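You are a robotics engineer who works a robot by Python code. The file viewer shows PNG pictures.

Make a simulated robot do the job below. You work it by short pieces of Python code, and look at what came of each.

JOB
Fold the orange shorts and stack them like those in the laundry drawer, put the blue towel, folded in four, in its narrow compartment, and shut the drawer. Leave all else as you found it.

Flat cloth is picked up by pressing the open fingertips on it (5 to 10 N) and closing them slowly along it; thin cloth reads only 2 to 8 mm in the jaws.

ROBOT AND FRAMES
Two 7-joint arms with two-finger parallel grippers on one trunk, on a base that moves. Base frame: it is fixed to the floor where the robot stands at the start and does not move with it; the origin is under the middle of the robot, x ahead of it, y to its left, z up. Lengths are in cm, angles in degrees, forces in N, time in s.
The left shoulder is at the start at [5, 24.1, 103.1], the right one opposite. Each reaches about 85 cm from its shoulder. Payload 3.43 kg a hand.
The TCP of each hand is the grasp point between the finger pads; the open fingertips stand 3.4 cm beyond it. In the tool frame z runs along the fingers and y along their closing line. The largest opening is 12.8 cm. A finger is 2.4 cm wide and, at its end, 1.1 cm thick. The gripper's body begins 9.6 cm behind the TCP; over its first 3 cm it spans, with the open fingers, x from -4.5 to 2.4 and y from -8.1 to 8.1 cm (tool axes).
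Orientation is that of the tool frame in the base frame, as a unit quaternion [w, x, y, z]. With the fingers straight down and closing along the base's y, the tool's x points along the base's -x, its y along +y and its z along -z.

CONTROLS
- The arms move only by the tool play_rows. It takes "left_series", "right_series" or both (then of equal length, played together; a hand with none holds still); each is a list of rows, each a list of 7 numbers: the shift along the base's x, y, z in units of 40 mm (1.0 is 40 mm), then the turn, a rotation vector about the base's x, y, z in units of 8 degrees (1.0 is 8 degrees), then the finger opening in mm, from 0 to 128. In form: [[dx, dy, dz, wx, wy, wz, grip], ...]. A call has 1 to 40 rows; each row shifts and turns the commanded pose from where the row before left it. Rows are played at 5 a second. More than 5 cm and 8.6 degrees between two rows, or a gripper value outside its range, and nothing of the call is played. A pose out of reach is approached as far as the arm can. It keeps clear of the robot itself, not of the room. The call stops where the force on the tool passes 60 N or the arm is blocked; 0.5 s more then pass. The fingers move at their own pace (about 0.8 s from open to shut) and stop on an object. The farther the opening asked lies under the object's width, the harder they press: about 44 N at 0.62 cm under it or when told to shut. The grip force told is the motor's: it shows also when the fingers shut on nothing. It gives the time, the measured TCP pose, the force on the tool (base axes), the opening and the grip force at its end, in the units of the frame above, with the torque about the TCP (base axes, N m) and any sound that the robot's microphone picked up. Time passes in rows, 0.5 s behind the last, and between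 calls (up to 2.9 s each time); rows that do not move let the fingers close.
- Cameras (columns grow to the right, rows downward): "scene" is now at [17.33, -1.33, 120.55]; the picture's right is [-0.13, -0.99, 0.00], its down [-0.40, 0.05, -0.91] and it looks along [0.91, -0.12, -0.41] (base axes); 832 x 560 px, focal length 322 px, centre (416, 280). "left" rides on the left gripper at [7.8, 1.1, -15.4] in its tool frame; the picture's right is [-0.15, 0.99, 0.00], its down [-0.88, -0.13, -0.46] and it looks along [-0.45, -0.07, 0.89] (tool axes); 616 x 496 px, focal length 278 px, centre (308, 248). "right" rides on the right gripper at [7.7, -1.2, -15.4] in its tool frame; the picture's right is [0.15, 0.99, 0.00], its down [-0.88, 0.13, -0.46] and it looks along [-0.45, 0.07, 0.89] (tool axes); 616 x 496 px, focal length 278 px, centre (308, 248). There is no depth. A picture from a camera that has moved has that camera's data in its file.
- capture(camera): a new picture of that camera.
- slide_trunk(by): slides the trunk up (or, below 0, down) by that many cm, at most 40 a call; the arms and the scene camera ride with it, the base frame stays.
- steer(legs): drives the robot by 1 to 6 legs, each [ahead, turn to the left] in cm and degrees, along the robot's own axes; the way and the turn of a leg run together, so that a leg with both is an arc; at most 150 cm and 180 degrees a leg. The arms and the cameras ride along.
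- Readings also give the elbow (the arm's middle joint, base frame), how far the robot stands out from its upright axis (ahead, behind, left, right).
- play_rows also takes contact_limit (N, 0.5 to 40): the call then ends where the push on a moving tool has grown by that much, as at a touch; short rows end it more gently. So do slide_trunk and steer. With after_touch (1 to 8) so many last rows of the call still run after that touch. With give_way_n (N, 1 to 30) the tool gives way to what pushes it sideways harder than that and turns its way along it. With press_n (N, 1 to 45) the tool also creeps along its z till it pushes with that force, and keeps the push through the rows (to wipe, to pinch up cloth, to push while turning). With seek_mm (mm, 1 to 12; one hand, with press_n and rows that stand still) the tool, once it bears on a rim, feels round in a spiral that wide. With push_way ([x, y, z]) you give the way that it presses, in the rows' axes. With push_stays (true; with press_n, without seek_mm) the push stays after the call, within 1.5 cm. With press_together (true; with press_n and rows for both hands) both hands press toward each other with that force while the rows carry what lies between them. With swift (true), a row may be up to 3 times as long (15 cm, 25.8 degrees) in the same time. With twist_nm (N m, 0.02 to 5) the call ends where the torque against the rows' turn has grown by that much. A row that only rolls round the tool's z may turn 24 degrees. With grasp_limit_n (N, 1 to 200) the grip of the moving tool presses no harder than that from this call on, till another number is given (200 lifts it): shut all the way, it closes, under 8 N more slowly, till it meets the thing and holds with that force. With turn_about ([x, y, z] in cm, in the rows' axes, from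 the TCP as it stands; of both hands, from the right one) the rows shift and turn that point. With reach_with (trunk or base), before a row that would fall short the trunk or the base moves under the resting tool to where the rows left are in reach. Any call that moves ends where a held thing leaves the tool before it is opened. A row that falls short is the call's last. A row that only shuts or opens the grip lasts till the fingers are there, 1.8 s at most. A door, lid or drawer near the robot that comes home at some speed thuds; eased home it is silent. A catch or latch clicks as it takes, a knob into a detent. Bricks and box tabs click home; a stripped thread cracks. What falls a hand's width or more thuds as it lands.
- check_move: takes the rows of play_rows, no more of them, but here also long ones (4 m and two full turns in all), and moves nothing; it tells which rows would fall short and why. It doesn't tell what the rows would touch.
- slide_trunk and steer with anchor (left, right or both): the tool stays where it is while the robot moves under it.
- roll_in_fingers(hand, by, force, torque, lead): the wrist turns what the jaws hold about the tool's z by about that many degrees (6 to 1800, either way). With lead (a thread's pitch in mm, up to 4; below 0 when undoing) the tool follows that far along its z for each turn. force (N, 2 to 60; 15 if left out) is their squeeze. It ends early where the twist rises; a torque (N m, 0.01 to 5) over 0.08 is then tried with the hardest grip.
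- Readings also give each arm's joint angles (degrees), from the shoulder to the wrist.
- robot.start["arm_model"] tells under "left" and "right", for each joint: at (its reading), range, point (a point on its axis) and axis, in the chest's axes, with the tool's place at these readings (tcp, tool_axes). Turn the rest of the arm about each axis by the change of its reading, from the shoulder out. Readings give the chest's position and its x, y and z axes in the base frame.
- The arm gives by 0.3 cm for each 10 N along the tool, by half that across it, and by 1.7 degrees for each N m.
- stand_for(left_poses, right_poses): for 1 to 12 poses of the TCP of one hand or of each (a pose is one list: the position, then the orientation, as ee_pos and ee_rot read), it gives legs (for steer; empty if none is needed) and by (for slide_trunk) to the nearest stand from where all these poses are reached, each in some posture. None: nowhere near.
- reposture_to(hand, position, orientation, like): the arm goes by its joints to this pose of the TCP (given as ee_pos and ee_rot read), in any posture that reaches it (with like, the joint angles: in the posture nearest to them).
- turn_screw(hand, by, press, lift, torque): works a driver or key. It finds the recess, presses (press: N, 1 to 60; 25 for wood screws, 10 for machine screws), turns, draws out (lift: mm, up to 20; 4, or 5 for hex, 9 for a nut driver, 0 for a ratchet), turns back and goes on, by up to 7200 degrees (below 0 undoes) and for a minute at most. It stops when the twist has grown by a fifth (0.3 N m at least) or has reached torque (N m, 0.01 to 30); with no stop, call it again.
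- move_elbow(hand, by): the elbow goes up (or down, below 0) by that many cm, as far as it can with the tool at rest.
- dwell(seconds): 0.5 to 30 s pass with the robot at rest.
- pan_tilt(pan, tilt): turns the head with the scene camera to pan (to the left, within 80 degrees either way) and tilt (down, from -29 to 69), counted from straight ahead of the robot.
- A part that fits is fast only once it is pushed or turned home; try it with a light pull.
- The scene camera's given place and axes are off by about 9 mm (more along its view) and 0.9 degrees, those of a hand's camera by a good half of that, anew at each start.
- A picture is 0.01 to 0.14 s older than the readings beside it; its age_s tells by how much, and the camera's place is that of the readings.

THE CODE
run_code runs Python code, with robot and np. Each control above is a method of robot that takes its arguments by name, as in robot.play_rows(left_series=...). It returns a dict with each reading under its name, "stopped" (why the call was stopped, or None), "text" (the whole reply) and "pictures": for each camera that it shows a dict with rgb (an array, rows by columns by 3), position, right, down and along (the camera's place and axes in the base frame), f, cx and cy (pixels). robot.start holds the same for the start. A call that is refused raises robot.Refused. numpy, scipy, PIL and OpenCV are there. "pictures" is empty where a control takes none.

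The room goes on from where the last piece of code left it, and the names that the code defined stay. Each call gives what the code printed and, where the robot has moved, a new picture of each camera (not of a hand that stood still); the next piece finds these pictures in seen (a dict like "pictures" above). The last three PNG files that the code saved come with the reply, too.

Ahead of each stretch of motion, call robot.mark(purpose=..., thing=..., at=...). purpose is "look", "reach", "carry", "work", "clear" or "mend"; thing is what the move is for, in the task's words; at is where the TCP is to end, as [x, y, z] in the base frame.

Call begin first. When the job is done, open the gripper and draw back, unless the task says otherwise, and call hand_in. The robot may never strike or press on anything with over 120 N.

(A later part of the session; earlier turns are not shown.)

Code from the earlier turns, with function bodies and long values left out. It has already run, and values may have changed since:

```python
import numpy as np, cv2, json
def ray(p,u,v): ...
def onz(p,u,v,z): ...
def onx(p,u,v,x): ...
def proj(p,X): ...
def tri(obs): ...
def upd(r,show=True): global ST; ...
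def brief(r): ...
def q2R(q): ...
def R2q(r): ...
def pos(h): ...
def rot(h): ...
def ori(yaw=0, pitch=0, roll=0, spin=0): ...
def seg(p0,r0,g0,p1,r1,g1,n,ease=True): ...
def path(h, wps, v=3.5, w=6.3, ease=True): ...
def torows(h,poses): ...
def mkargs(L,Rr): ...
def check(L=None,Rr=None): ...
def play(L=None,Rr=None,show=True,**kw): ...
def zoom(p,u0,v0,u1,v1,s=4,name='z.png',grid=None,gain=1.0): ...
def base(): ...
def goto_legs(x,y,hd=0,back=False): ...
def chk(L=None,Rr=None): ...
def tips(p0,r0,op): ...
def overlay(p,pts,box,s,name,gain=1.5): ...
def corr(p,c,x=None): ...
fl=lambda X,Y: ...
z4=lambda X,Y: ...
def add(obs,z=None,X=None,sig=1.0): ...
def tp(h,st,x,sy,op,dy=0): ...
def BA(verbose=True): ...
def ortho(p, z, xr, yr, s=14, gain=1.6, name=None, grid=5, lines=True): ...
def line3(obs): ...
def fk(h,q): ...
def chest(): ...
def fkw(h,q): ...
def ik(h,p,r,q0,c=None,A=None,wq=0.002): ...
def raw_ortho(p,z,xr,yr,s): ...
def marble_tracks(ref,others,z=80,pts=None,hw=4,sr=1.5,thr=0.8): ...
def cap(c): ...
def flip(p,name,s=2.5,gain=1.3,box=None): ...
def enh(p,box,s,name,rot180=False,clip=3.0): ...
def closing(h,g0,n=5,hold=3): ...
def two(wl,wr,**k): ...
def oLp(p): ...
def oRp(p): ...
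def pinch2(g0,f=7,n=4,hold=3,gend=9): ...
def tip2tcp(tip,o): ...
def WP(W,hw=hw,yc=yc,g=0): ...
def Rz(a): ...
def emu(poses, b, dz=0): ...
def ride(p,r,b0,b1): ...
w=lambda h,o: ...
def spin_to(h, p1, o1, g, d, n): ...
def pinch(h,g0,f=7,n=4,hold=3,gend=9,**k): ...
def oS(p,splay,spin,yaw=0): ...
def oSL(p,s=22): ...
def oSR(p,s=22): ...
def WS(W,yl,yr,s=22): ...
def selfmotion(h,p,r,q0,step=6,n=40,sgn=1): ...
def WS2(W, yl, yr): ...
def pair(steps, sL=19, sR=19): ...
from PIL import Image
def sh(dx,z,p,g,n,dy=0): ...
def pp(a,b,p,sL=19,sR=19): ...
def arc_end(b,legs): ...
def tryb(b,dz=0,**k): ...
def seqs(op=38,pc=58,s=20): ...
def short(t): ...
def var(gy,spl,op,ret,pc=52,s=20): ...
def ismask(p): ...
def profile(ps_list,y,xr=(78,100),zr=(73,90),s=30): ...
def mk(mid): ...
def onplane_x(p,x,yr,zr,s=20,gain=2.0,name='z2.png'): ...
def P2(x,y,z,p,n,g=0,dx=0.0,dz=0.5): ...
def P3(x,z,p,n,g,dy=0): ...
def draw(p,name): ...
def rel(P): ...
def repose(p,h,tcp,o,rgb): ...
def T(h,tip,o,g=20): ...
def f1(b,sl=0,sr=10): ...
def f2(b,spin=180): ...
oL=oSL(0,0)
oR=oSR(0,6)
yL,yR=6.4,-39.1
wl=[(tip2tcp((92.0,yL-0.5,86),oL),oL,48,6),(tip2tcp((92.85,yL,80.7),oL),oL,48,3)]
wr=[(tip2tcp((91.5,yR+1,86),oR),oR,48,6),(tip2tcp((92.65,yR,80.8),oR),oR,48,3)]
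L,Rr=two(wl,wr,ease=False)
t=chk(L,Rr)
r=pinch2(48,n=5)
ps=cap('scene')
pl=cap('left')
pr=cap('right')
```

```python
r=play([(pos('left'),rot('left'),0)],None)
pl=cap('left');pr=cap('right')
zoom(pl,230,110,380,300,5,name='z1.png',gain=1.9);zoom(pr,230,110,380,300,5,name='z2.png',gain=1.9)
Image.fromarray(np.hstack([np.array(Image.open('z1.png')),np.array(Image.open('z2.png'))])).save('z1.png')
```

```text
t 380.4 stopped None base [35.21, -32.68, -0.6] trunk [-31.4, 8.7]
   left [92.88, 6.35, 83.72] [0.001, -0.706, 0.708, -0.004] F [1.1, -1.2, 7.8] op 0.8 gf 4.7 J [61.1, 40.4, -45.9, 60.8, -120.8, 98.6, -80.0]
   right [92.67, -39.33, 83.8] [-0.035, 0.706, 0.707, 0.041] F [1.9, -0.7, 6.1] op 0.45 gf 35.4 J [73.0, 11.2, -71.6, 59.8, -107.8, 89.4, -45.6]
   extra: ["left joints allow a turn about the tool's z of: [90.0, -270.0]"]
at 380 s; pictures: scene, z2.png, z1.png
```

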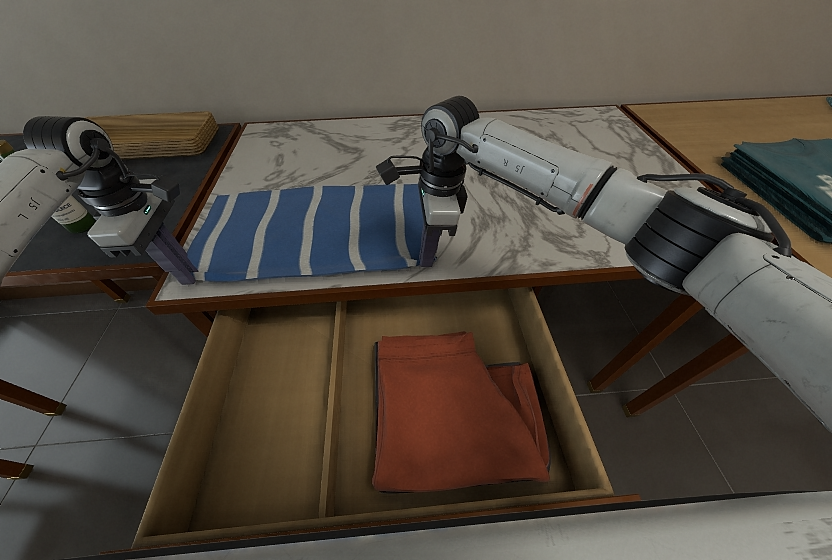

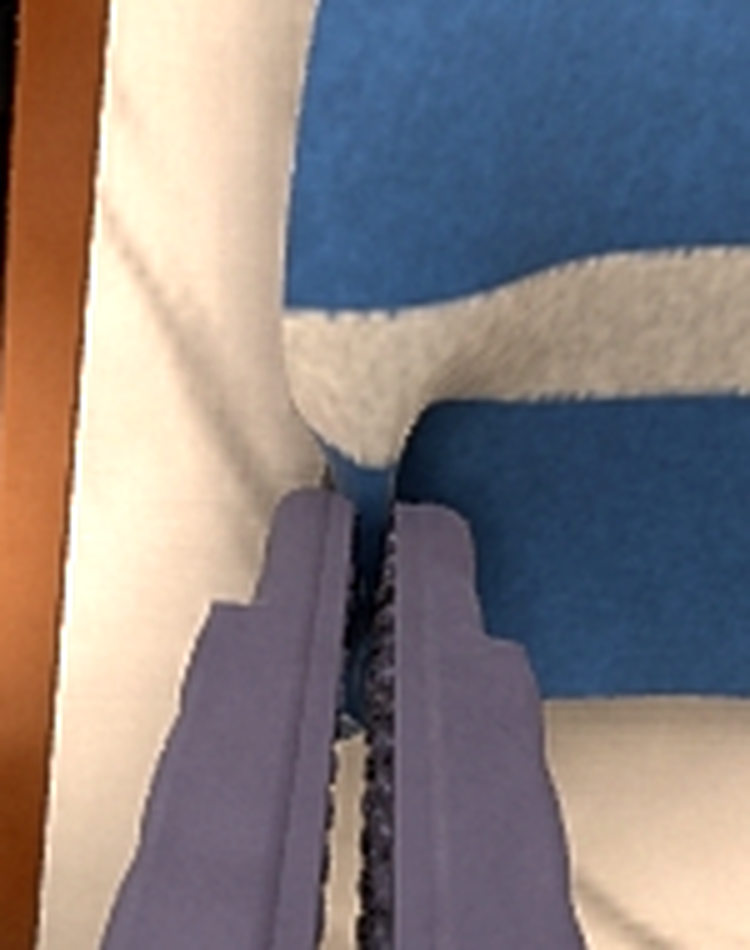

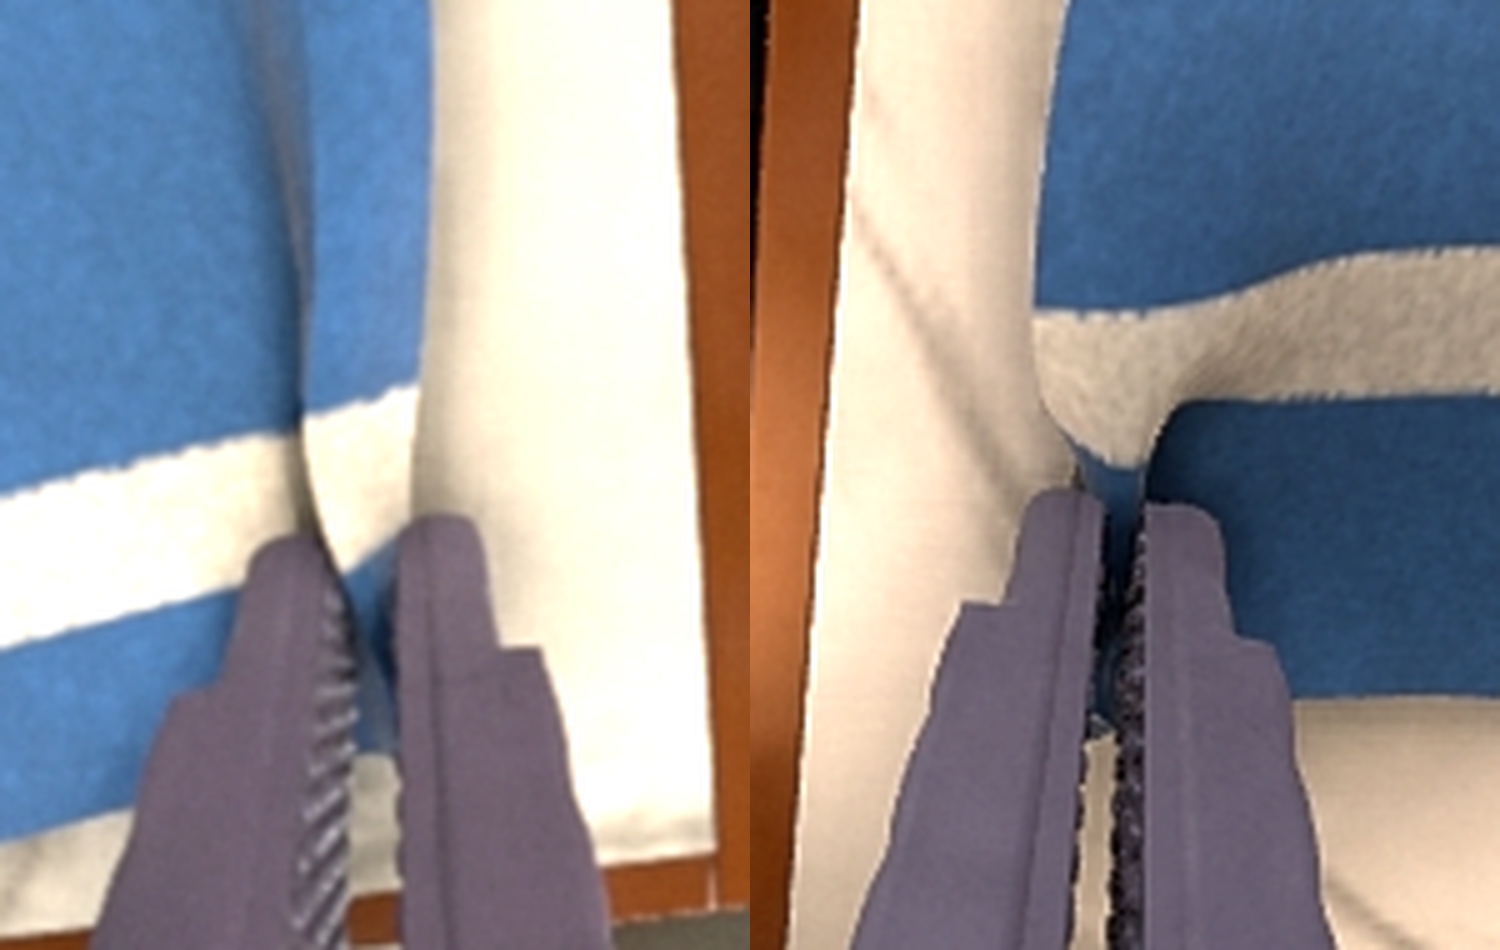

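```python
robot.mark(purpose='mend',thing='blue towel',at=[float(v) for v in pos('left')])
r=play([(pos('left'),rot('left'),13),(pos('left'),rot('left'),0)],None)
print(r['text'][-400:])
```

```text
t 387.1 stopped None base [35.21, -32.68, -0.6] trunk [-31.4, 8.8]
   left [92.92, 6.26, 83.83] [0.003, -0.706, 0.708, -0.006] F [-0.2, -0.6, 1.4] op 0.57 gf 9.7 J [60.9, 40.6, -45.9, 61.6, -120.8, 98.5, -79.5]
   right [92.68, -39.33, 83.8] [-0.036, 0.706, 0.707, 0.041] F [1.1, -1.3, 6.5] op 0.45 gf 34.7 J [73.0, 11.2, -71.6, 59.8, -107.8, 89.5, -45.6]
   extra: ["left joints allow a turn about the tool's z of: [90.0, -270.0]"]
 -107.8, 89.5, -45.6]
right_elbow: [69.9, -61.5, 105.9]
left joints allow a turn about the tool's z of: [90.0, -270.0]
trunk travel left (down, up): [-31.4, 8.8]
robot x, y, heading: [35.21, -32.68, -0.6]
stands out: [64.0, 28.0, 50.0, 36.0]
chest position: [35.5, -32.83, 114.24]
chest axes: [[0.9999, -0.0109, 0.0008], [0.0109, 0.9999, 0.0001], [-0.0008, -0.0001, 1.0]]
head pan, tilt: [-5.1, 51.9]
at 387 s; pictures: scene
```

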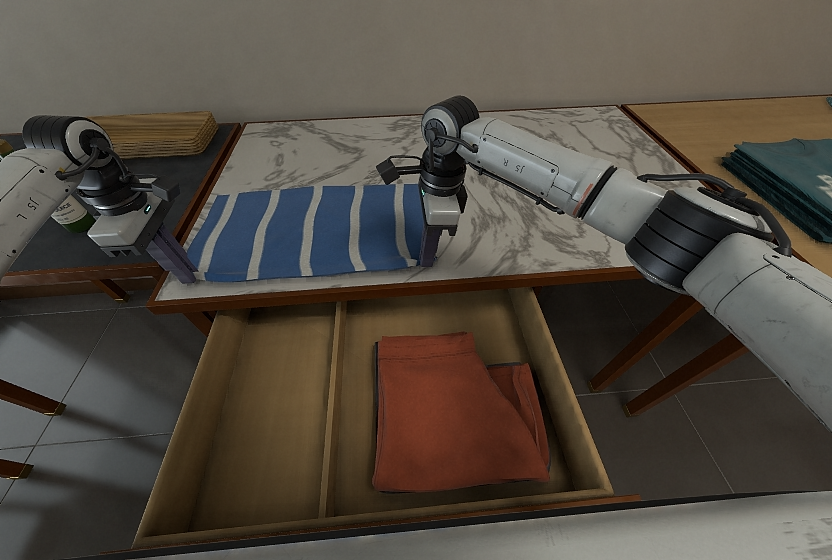

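```python
def TW(x,z,p,n,g=0,sp=0.0,dy=0.0,dx=0.0):
    ol=oSL(p,0);or_=oSR(p,6)
    return (tip2tcp((x+dx/2,6.35+sp+dy,z),ol),ol,g,n),(tip2tcp((x-0.2-dx/2,-39.0-sp+dy,z),or_),or_,g,n)
def TP(st): return two([s[0] for s in st],[s[1] for s in st],ease=False)
L,Rr=TP([TW(92.2,82.4,1,2),TW(88,83.6,4,3,sp=0.1,dy=-0.3),TW(82,84.2,8,3,sp=0.15,dy=-0.8),TW(79.5,85,10,2,sp=0.15,dy=-1)])
t=chk(L,Rr);print(t)
if t.startswith('every'):
    robot.mark(purpose='work',thing='blue towel',at=[float(v) for v in L[-1][0]])
    r=play(L,Rr)
    ps=cap('scene'); pl=cap('left'); pr=cap('right')
    a=ortho(pl,80.1,(72,115),(-50,15),s=10,gain=1.5);b_=ortho(pr,80.1,(72,115),(-50,15),s=10,gain=1.5);c=ortho(ps,80.1,(72,115),(-50,15),s=10,gain=1.5)
    Image.fromarray(np.vstack([np.hstack([a,b_]),np.hstack([c,c*0])])).save('z1.png')
```

```text
every row is in reach
t 389.6 stopped None base [35.2, -32.68, -0.6] trunk [-31.4, 8.8]
   left [78.71, 5.62, 87.73] [-0.057, 0.707, -0.703, 0.058] F [0.4, -4.1, -0.8] op 0.56 gf 9.6 J [37.1, 71.8, -34.5, 112.8, -107.0, 91.2, -57.0]
   right [78.67, -40.5, 87.9] [0.023, 0.702, 0.706, 0.094] F [0.4, 1.5, -1.3] op 0.43 gf 34.9 J [68.8, 29.7, -72.0, 112.1, -112.6, 95.3, -14.6]
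   extra: ["left joints allow a turn about the tool's z of: [110.0, -240.0]", "right joints allow a turn about the tool's z of: [200.0, -160.0]"]
at 390 s; pictures: scene, right, left, z1.png
```

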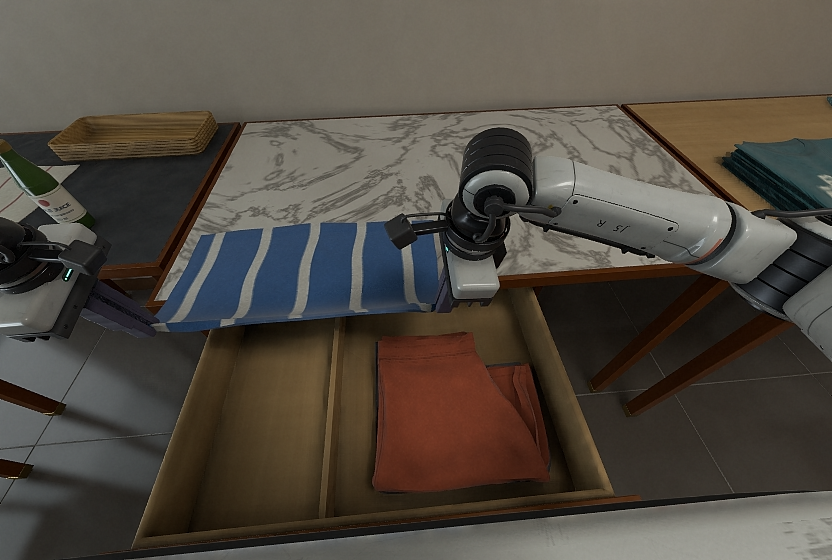

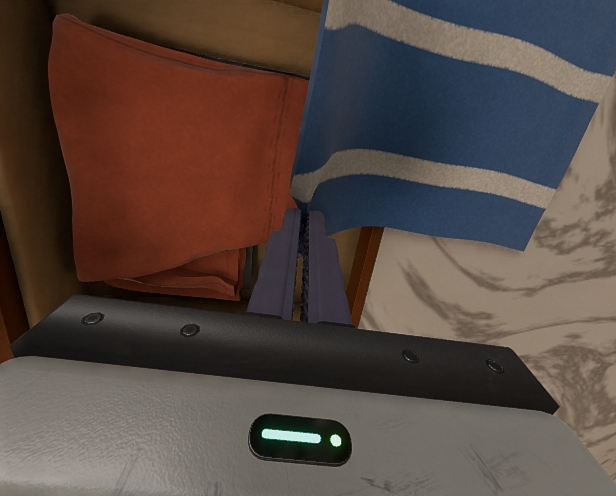

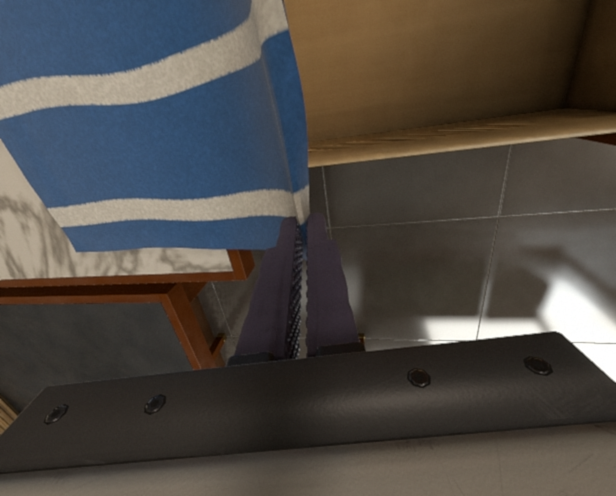

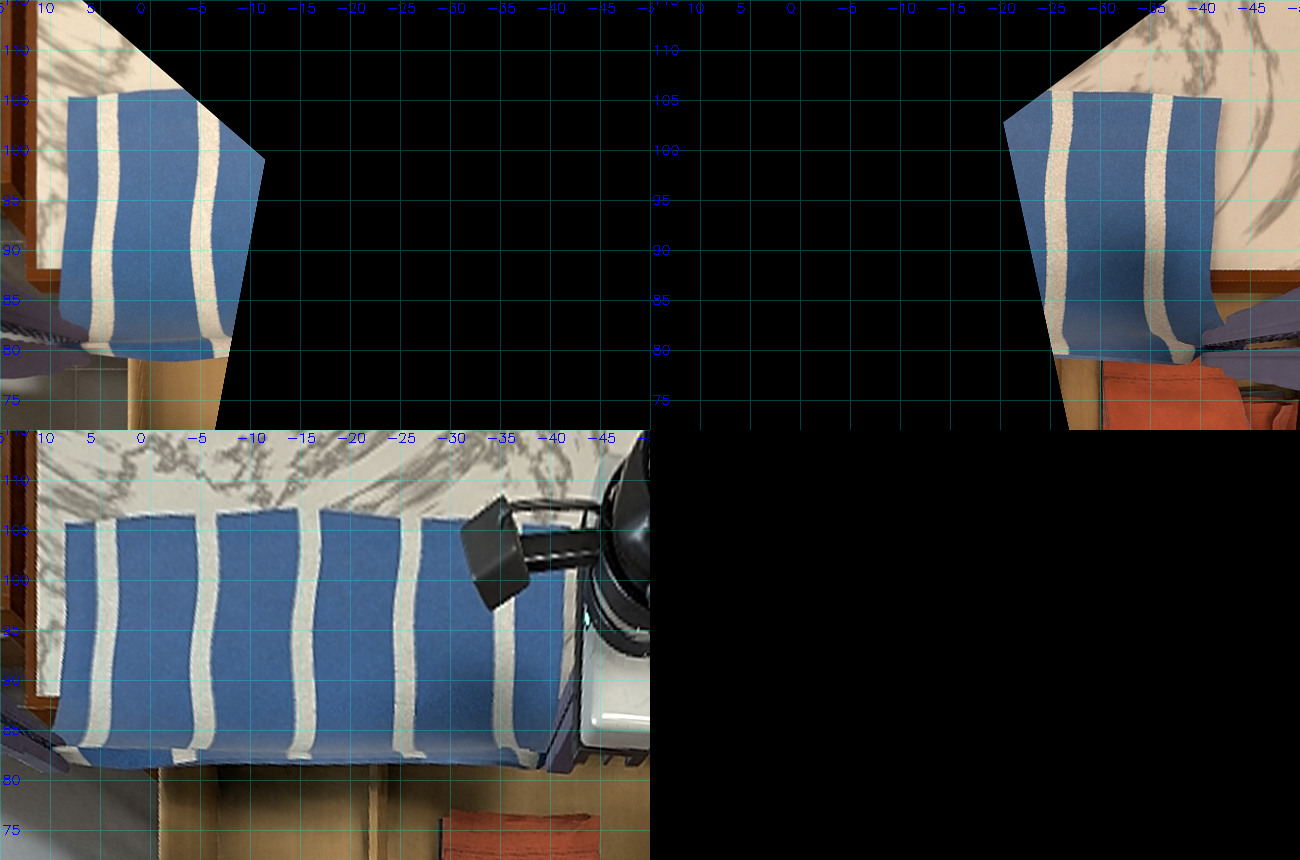

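```python
k=dict(sp=0.0,dy=-0.7)
L,Rr=TP([TW(83.5,89.0,11,2,**k),TW(87.5,90.6,12,2,**k),TW(92.5,90.2,13,2,**k),TW(97.5,86.8,14,3,**k),TW(101.1,82.4,14,3,sp=-0.05,dy=-0.6)])
t=chk(L,Rr);print(t)
def views(xr=(80,115),yr=(-50,15),z=80.4,s=10):
    global ps,pl,pr
    ps=cap('scene'); pl=cap('left'); pr=cap('right')
    a=ortho(pl,z,xr,yr,s=s,gain=1.5);b_=ortho(pr,z,xr,yr,s=s,gain=1.5);c=ortho(ps,z,xr,yr,s=s,gain=1.5)
    Image.fromarray(np.vstack([np.hstack([a,b_]),np.hstack([c,c*0])])).save('z1.png')
if t.startswith('every'):
    robot.mark(purpose='work',thing='blue towel',at=[float(v) for v in L[-1][0]])
    r=play(L,Rr);views()
```

```text
every row is in reach
t 392.6 stopped None base [35.21, -32.68, -0.6] trunk [-31.4, 8.8]
   left [100.32, 5.69, 85.72] [0.086, -0.701, 0.703, -0.084] F [-0.6, -1.4, 2.2] op 0.56 gf 9.3 J [64.9, 36.1, -45.3, 54.5, -125.7, 86.4, -82.4]
   right [100.04, -39.95, 85.63] [0.051, 0.695, 0.706, 0.123] F [-0.5, -0.9, -0.3] op 0.43 gf 34.5 J [76.2, 9.5, -73.1, 53.4, -114.3, 78.7, -49.8]
   extra: ["left joints allow a turn about the tool's z of: [90.0, -270.0]", "right joints allow a turn about the tool's z of: [240.0, -120.0]"]
at 393 s; pictures: scene, right, left, z1.png
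```

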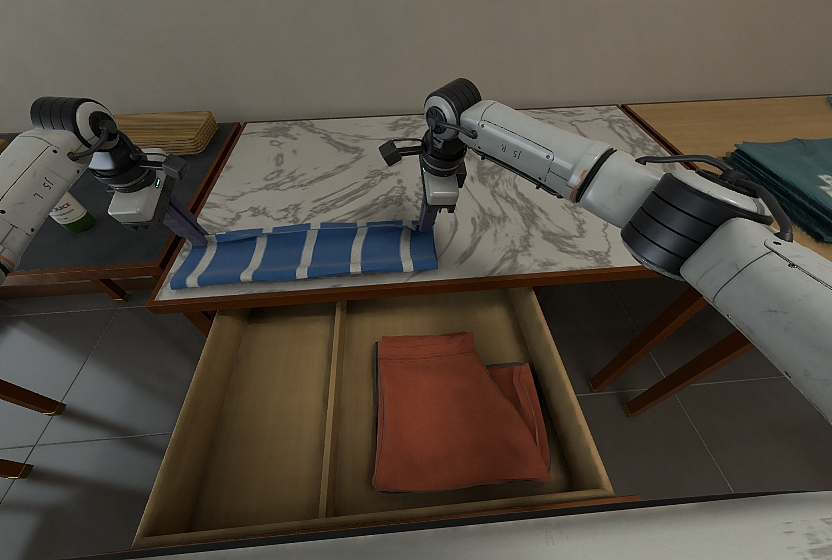

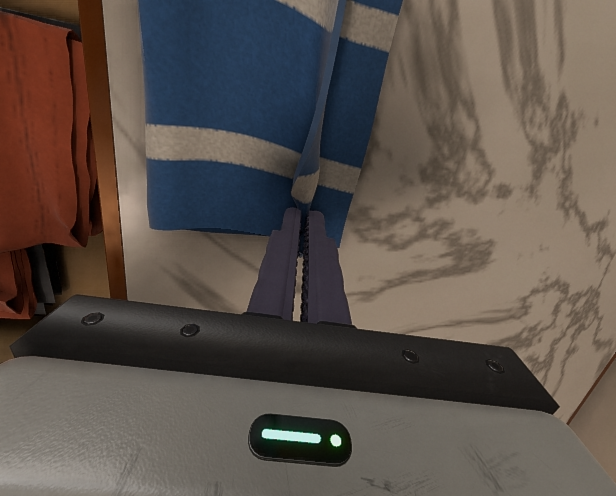

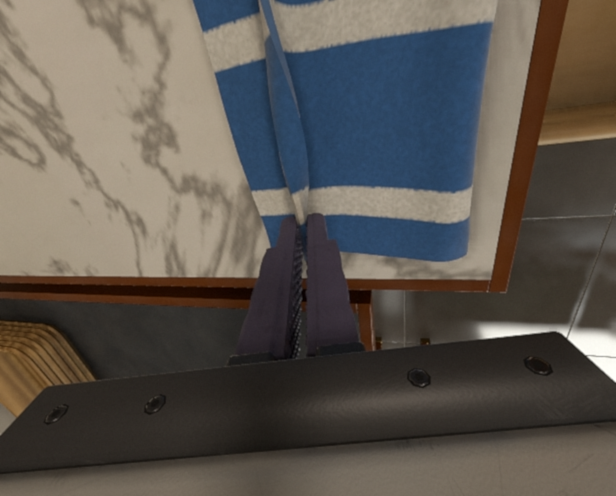

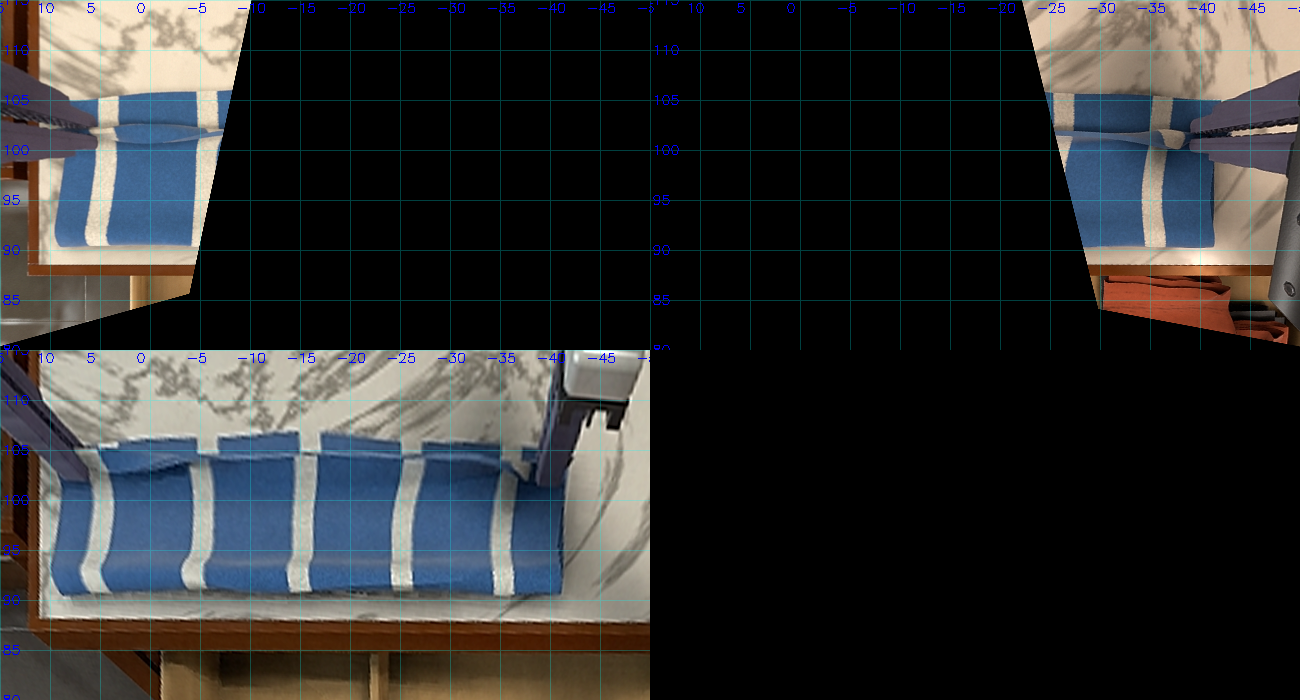

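```python
k=dict(sp=-0.15,dy=-0.6)
L,Rr=TP([TW(101.5,82.2,14,2,g=16,**k),TW(102.4,81.9,15,2,g=26,**k),TW(104.6,81.7,17,2,g=26,**k),TW(107.2,81.8,21,2,g=26,**k),TW(107.5,85,22,2,g=26,**k),TW(101,92,20,3,g=34,sp=-1,dy=-0.6)])
t=chk(L,Rr);print(t)
if t.startswith('every'):
    robot.mark(purpose='clear',thing='blue towel',at=[float(v) for v in L[-1][0]])
    r=play(L,Rr);views()
```

```text
every row is in reach
t 395.7 stopped None base [35.21, -32.68, -0.6] trunk [-31.4, 8.8]
   left [99.81, 4.81, 95.1] [-0.126, 0.696, -0.696, 0.123] F [-0.7, -1.2, 0.4] op 3.38 gf 0.1 J [68.2, 41.2, -42.4, 68.6, -124.6, 93.0, -76.0]
   right [99.69, -39.02, 95.16] [0.086, 0.691, 0.7, 0.162] F [0.3, -1.4, -0.4] op 3.42 gf 0.1 J [82.4, 12.7, -70.1, 64.9, -115.6, 84.9, -42.9]
   extra: ["left joints allow a turn about the tool's z of: [100.0, -260.0]", "right joints allow a turn about the tool's z of: [230.0, -130.0]"]
at 396 s; pictures: scene, right, left, z1.png
```

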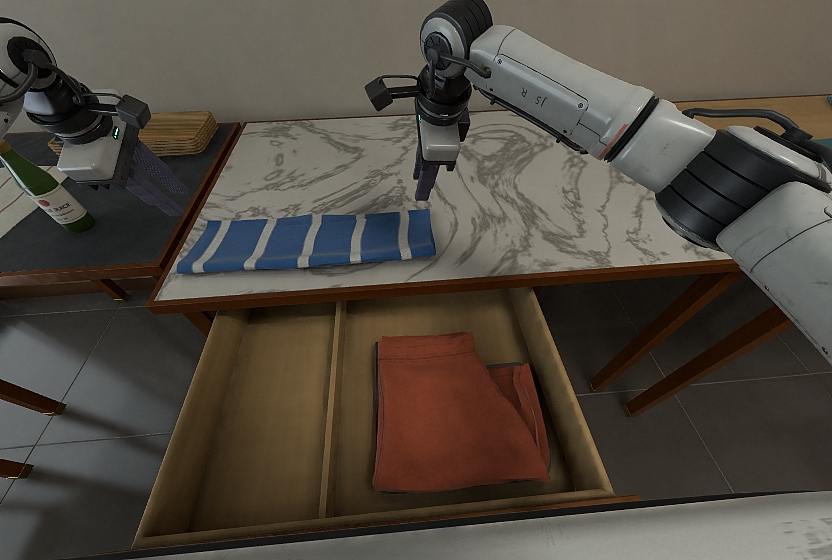

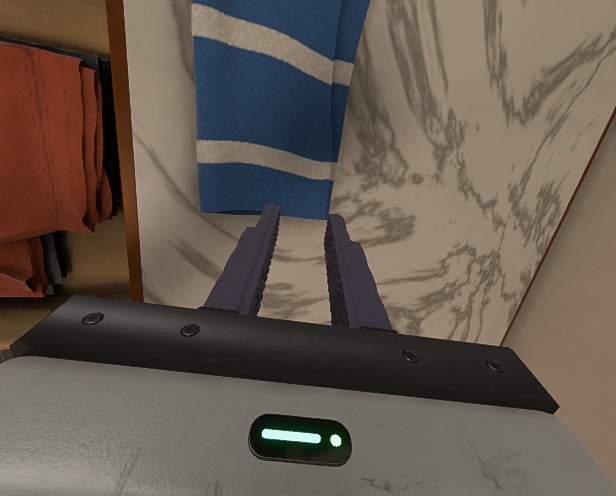

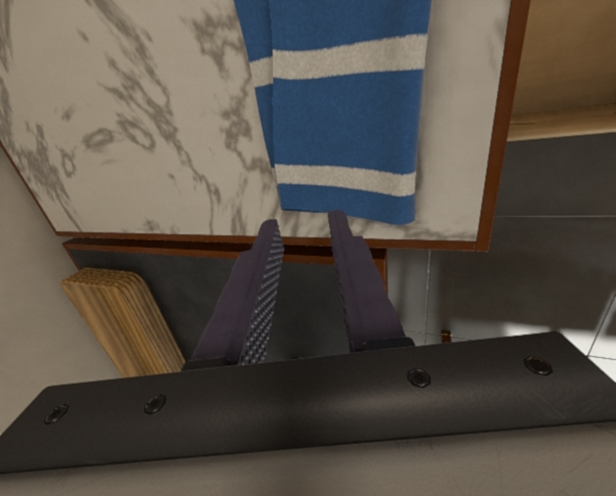

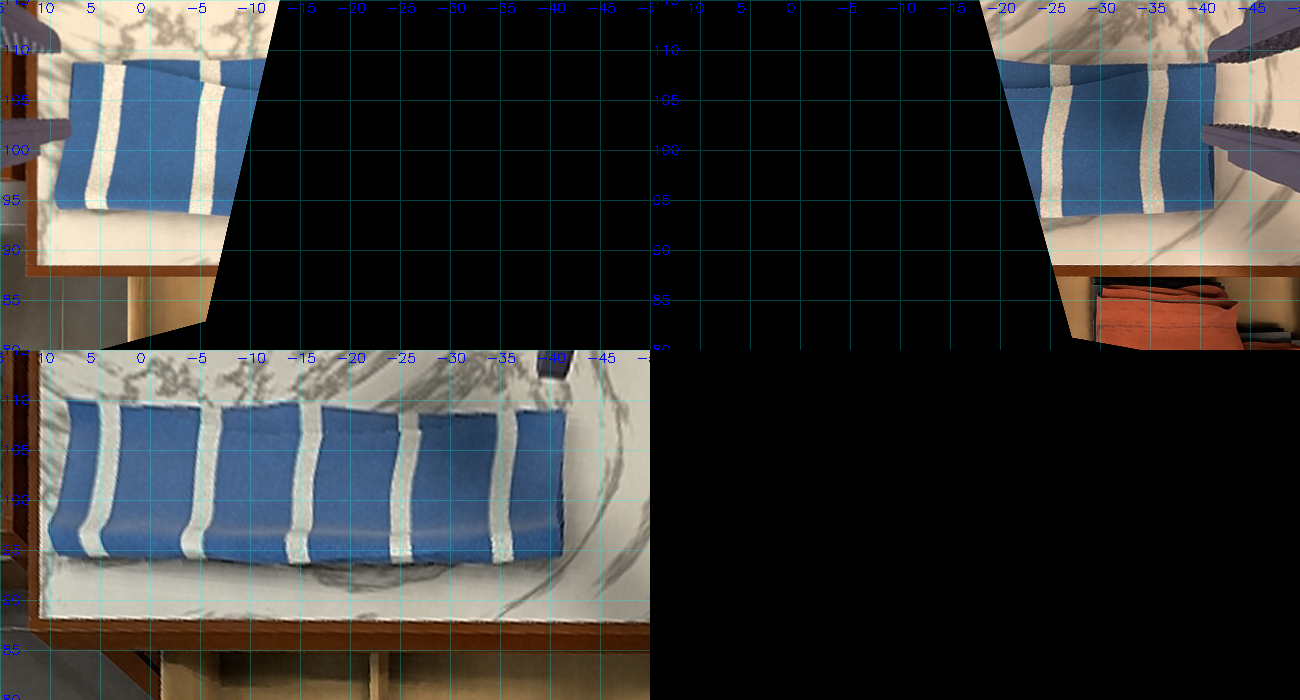

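```python
zoom(ps,165,195,450,290,5,name='z1.png',grid=20,gain=1.7)
Image.fromarray(np.vstack([profile([ps,pl],-5,xr=(88,112),zr=(77,88),s=28),profile([ps,pr],-28,xr=(88,112),zr=(77,88),s=28),profile([ps,pr],-40,xr=(88,112),zr=(77,88),s=28)])).save('z2.png')
ortho(ps,80.4,(86,114),(-46,13),s=22,gain=1.6,name='z3.png')
```

```text
at 396 s; pictures: z1.png, z2.png, z3.png
```

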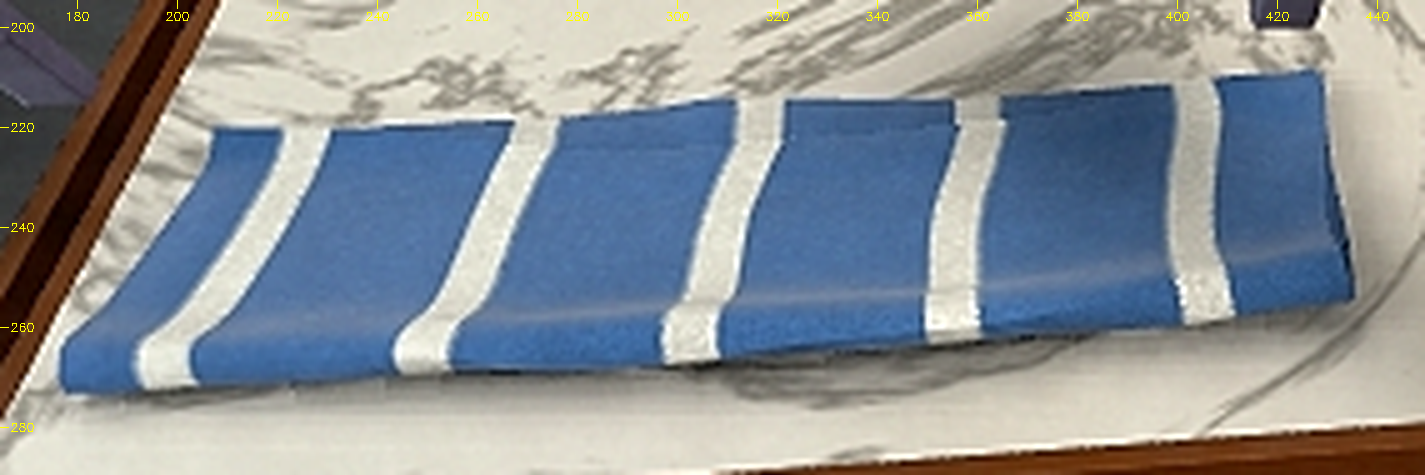

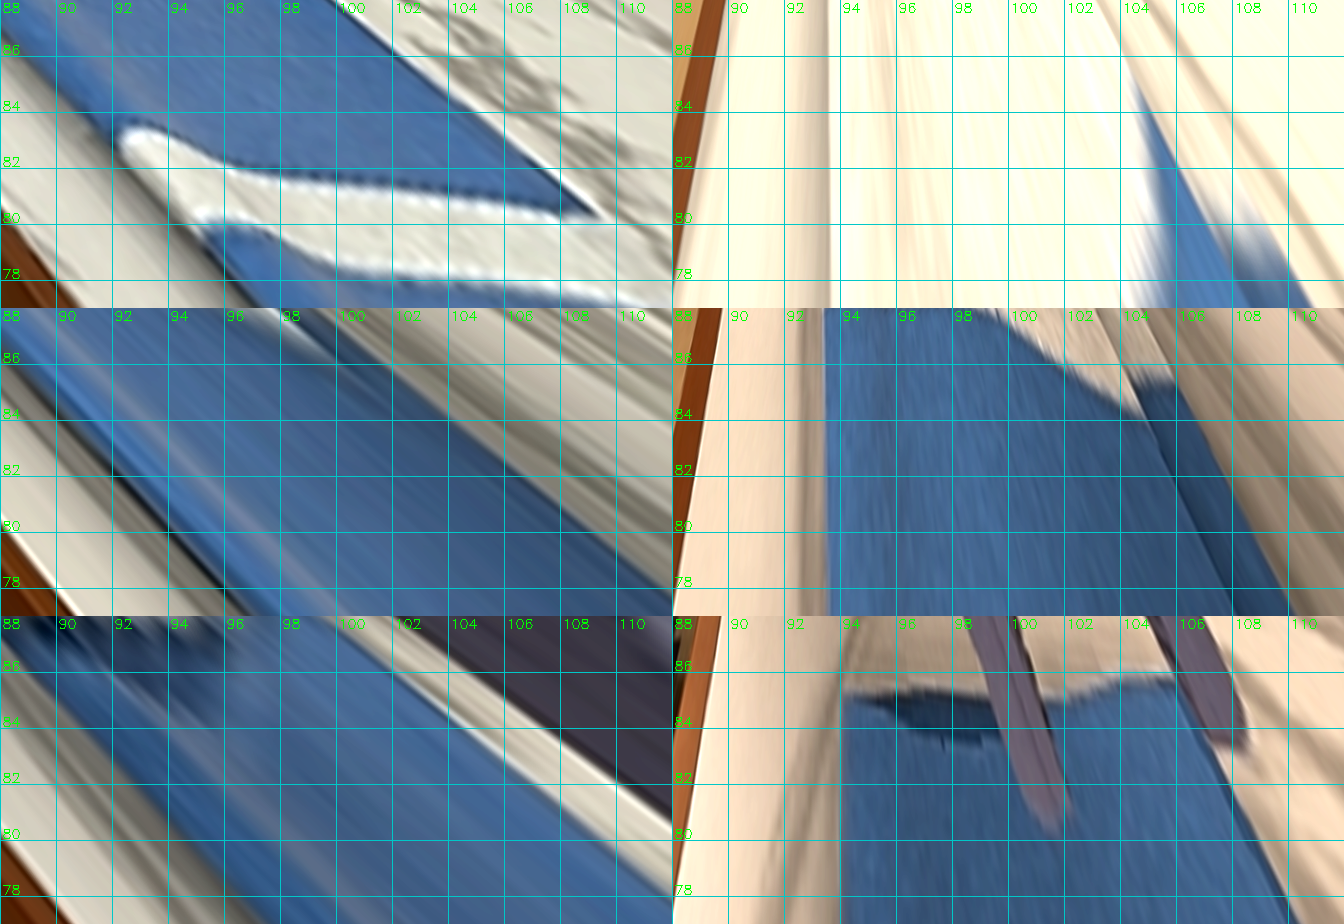

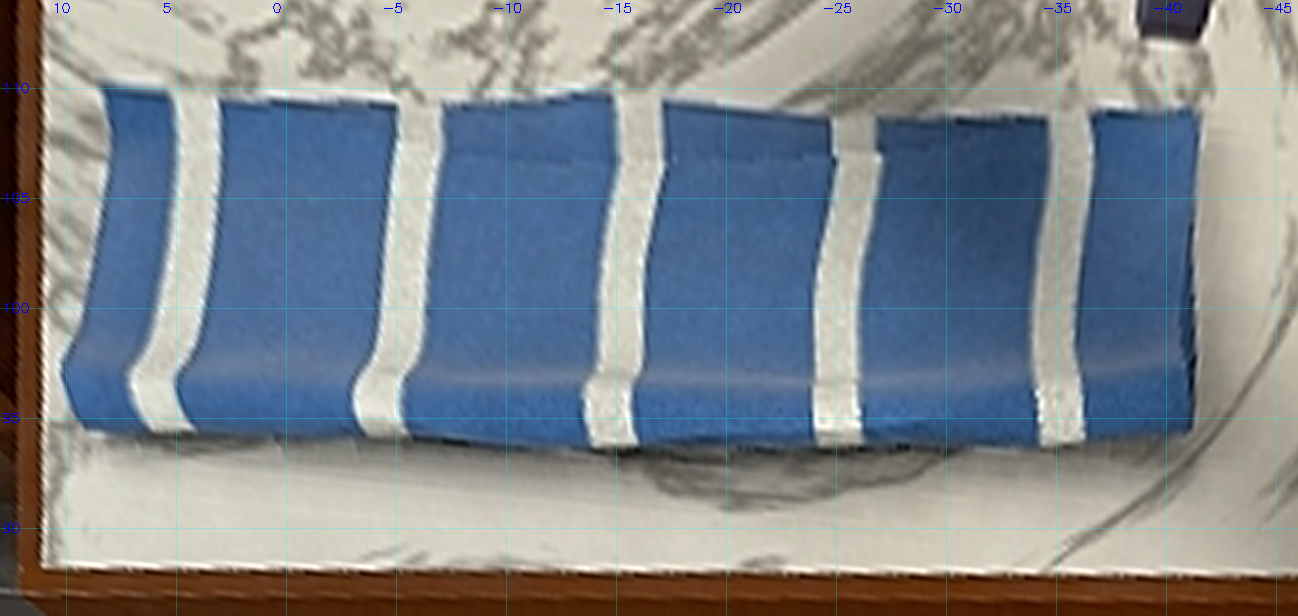

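```python
PF=28
def oF(roll=0,p=PF,spin=180): return ori(pitch=p,roll=roll,spin=spin)
XF=101.8
o1=oF()
wl=[(tip2tcp((100,-17,92),ori(pitch=24,spin=135)),ori(pitch=24,spin=135),45,7),(tip2tcp((101,-37.5,87),o1),o1,54,7),(tip2tcp((XF,-39.8,81.9),o1),o1,54,3)]
oRr=oSR(25,10)
wr=[(np.array([86.,-54,99]),oSR(22,8),34,6),(np.array([72.,-62,99]),oRr,34,6)]
L,Rr=two(wl,wr,ease=False);t=chk(L,Rr);print(t)
rest=[T('left',(XF,y,z),oF(ro)) for y,z,ro in [(-33,93,0),(-17,100,-15),(-1,89,-38),(2.5,83.5,-45),(9,90,-45)]]
print(short(chk(L+rest,Rr+[Rr[-1]]*(len(L)+len(rest)-len(Rr)))))
if t.startswith('every'):
    robot.mark(purpose='reach',thing='blue towel',at=[float(v) for v in L[-1][0]])
    r=play(L,Rr);ps=cap('scene');pl=cap('left')
    ortho(pl,80.3,(88,114),(-52,-26),s=25,gain=1.6,name='z1.png')
```

```text
every row is in reach
OK
t 399.5 stopped None base [35.21, -32.68, -0.6] trunk [-31.4, 8.8]
   left [100.26, -39.87, 84.87] [0.001, 0.97, 0.001, 0.243] F [-0.5, -0.9, 1.3] op 5.44 gf 0.0 J [71.9, -11.4, -71.0, 44.0, -141.2, 75.2, 55.2]
   right [72.04, -61.93, 99.0] [0.09, 0.675, 0.702, 0.21] F [0.2, 0.0, -1.0] op 3.42 gf 0.1 J [68.4, 88.5, -53.2, 140.2, -91.4, 77.0, -39.9]
   extra: ["left joints allow a turn about the tool's z of: [230.0, -120.0]", "right joints allow a turn about the tool's z of: [210.0, -130.0]"]
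at 399 s; pictures: scene, right, left, z1.png
```

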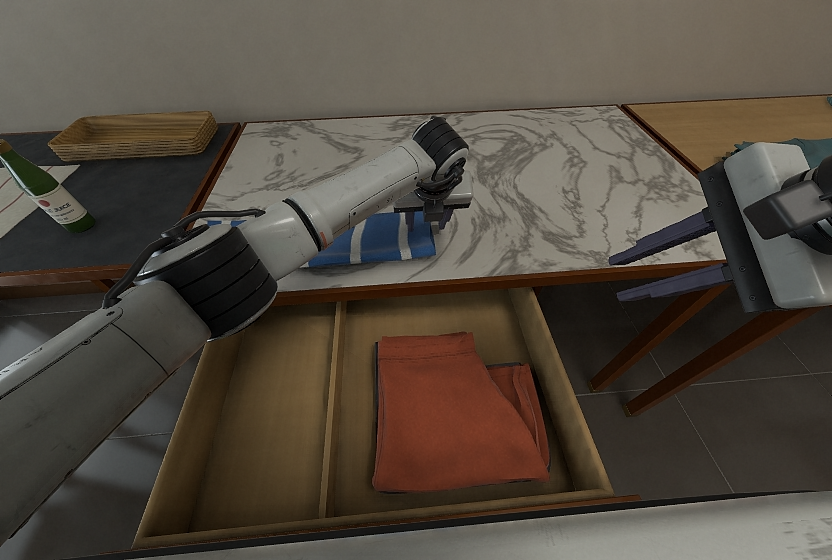

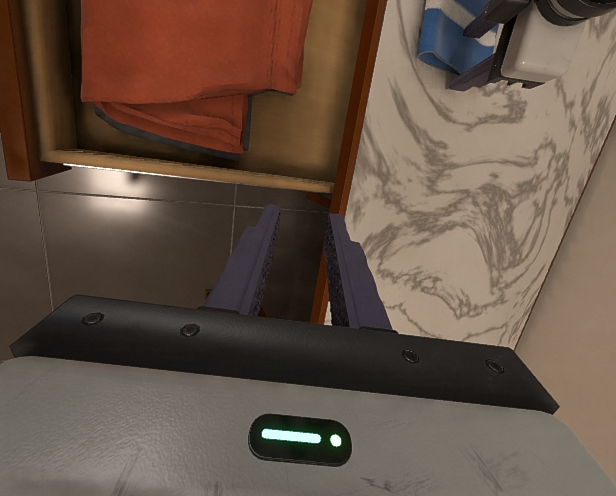

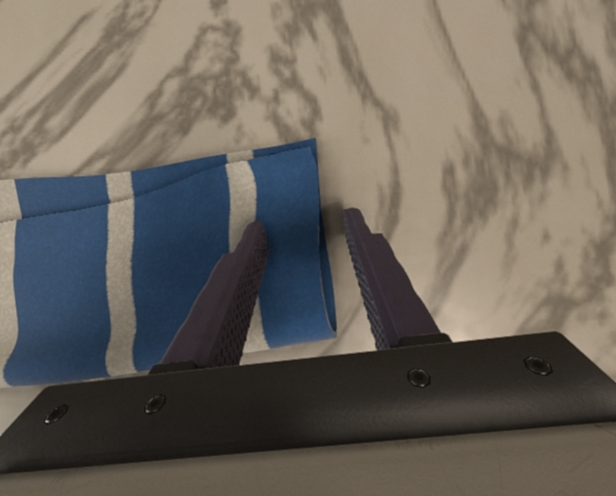

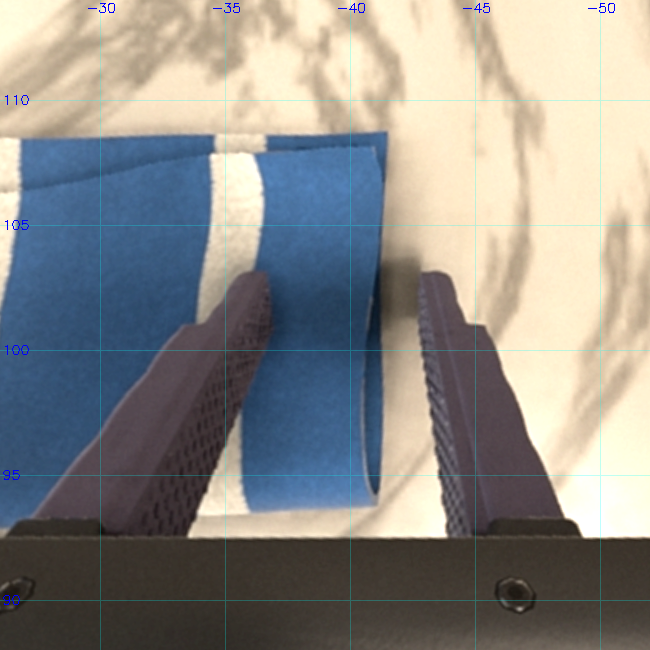

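```python
o2=oF(4)
robot.mark(purpose='reach',thing='blue towel',at=[float(v) for v in tip2tcp((XF,-39.7,80.9),o2)])
p2=tip2tcp((XF,-39.7,81.3),o2)
rows=path('left',[(p2,o2,54,1)])+[(p2,o2,54)]*3+[(p2,o2,54+(16-54)*(i+1)/5) for i in range(5)]
r=play(rows,None,press_n=7,push_way=[0,0,-1])
r=play([(pos('left'),rot('left'),0)],None)
pl=cap('left');pr=cap('right');zoom(pl,200,110,400,360,4,name='z1.png',gain=1.9);zoom(pr,400,0,600,120,6,name='z2.png',gain=1.9)
```

```text
t 402.6 stopped None base [35.21, -32.68, -0.6] trunk [-31.4, 8.8]
   left [100.2, -39.82, 83.97] [-0.036, 0.969, -0.008, 0.243] F [-0.4, -1.0, 7.3] op 1.48 gf 6.8 J [72.5, -15.5, -73.0, 37.4, -142.2, 75.1, 53.6]
   right [71.94, -61.91, 99.06] [0.091, 0.675, 0.701, 0.21] F [-0.1, 0.2, -1.0] op 3.42 gf 0.0 J [68.4, 88.6, -53.2, 140.3, -91.3, 77.0, -39.9]
   extra: ["left joints allow a turn about the tool's z of: [230.0, -70.0]"]
t 403.6 stopped None base [35.21, -32.68, -0.6] trunk [-31.4, 8.8]
   left [100.17, -39.88, 83.98] [-0.037, 0.969, -0.008, 0.246] F [1.8, -0.7, 7.2] op 1.02 gf 41.3 J [72.5, -15.4, -73.3, 37.7, -142.5, 75.2, 54.1]
   right [71.95, -61.92, 99.05] [0.091, 0.675, 0.701, 0.21] F [0.0, 0.2, -1.0] op 3.42 gf 0.0 J [68.4, 88.6, -53.2, 140.3, -91.3, 77.0, -39.9]
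   extra: ["left joints allow a turn about the tool's z of: [230.0, -70.0]"]
at 404 s; pictures: scene, left, z1.png, z2.png
```

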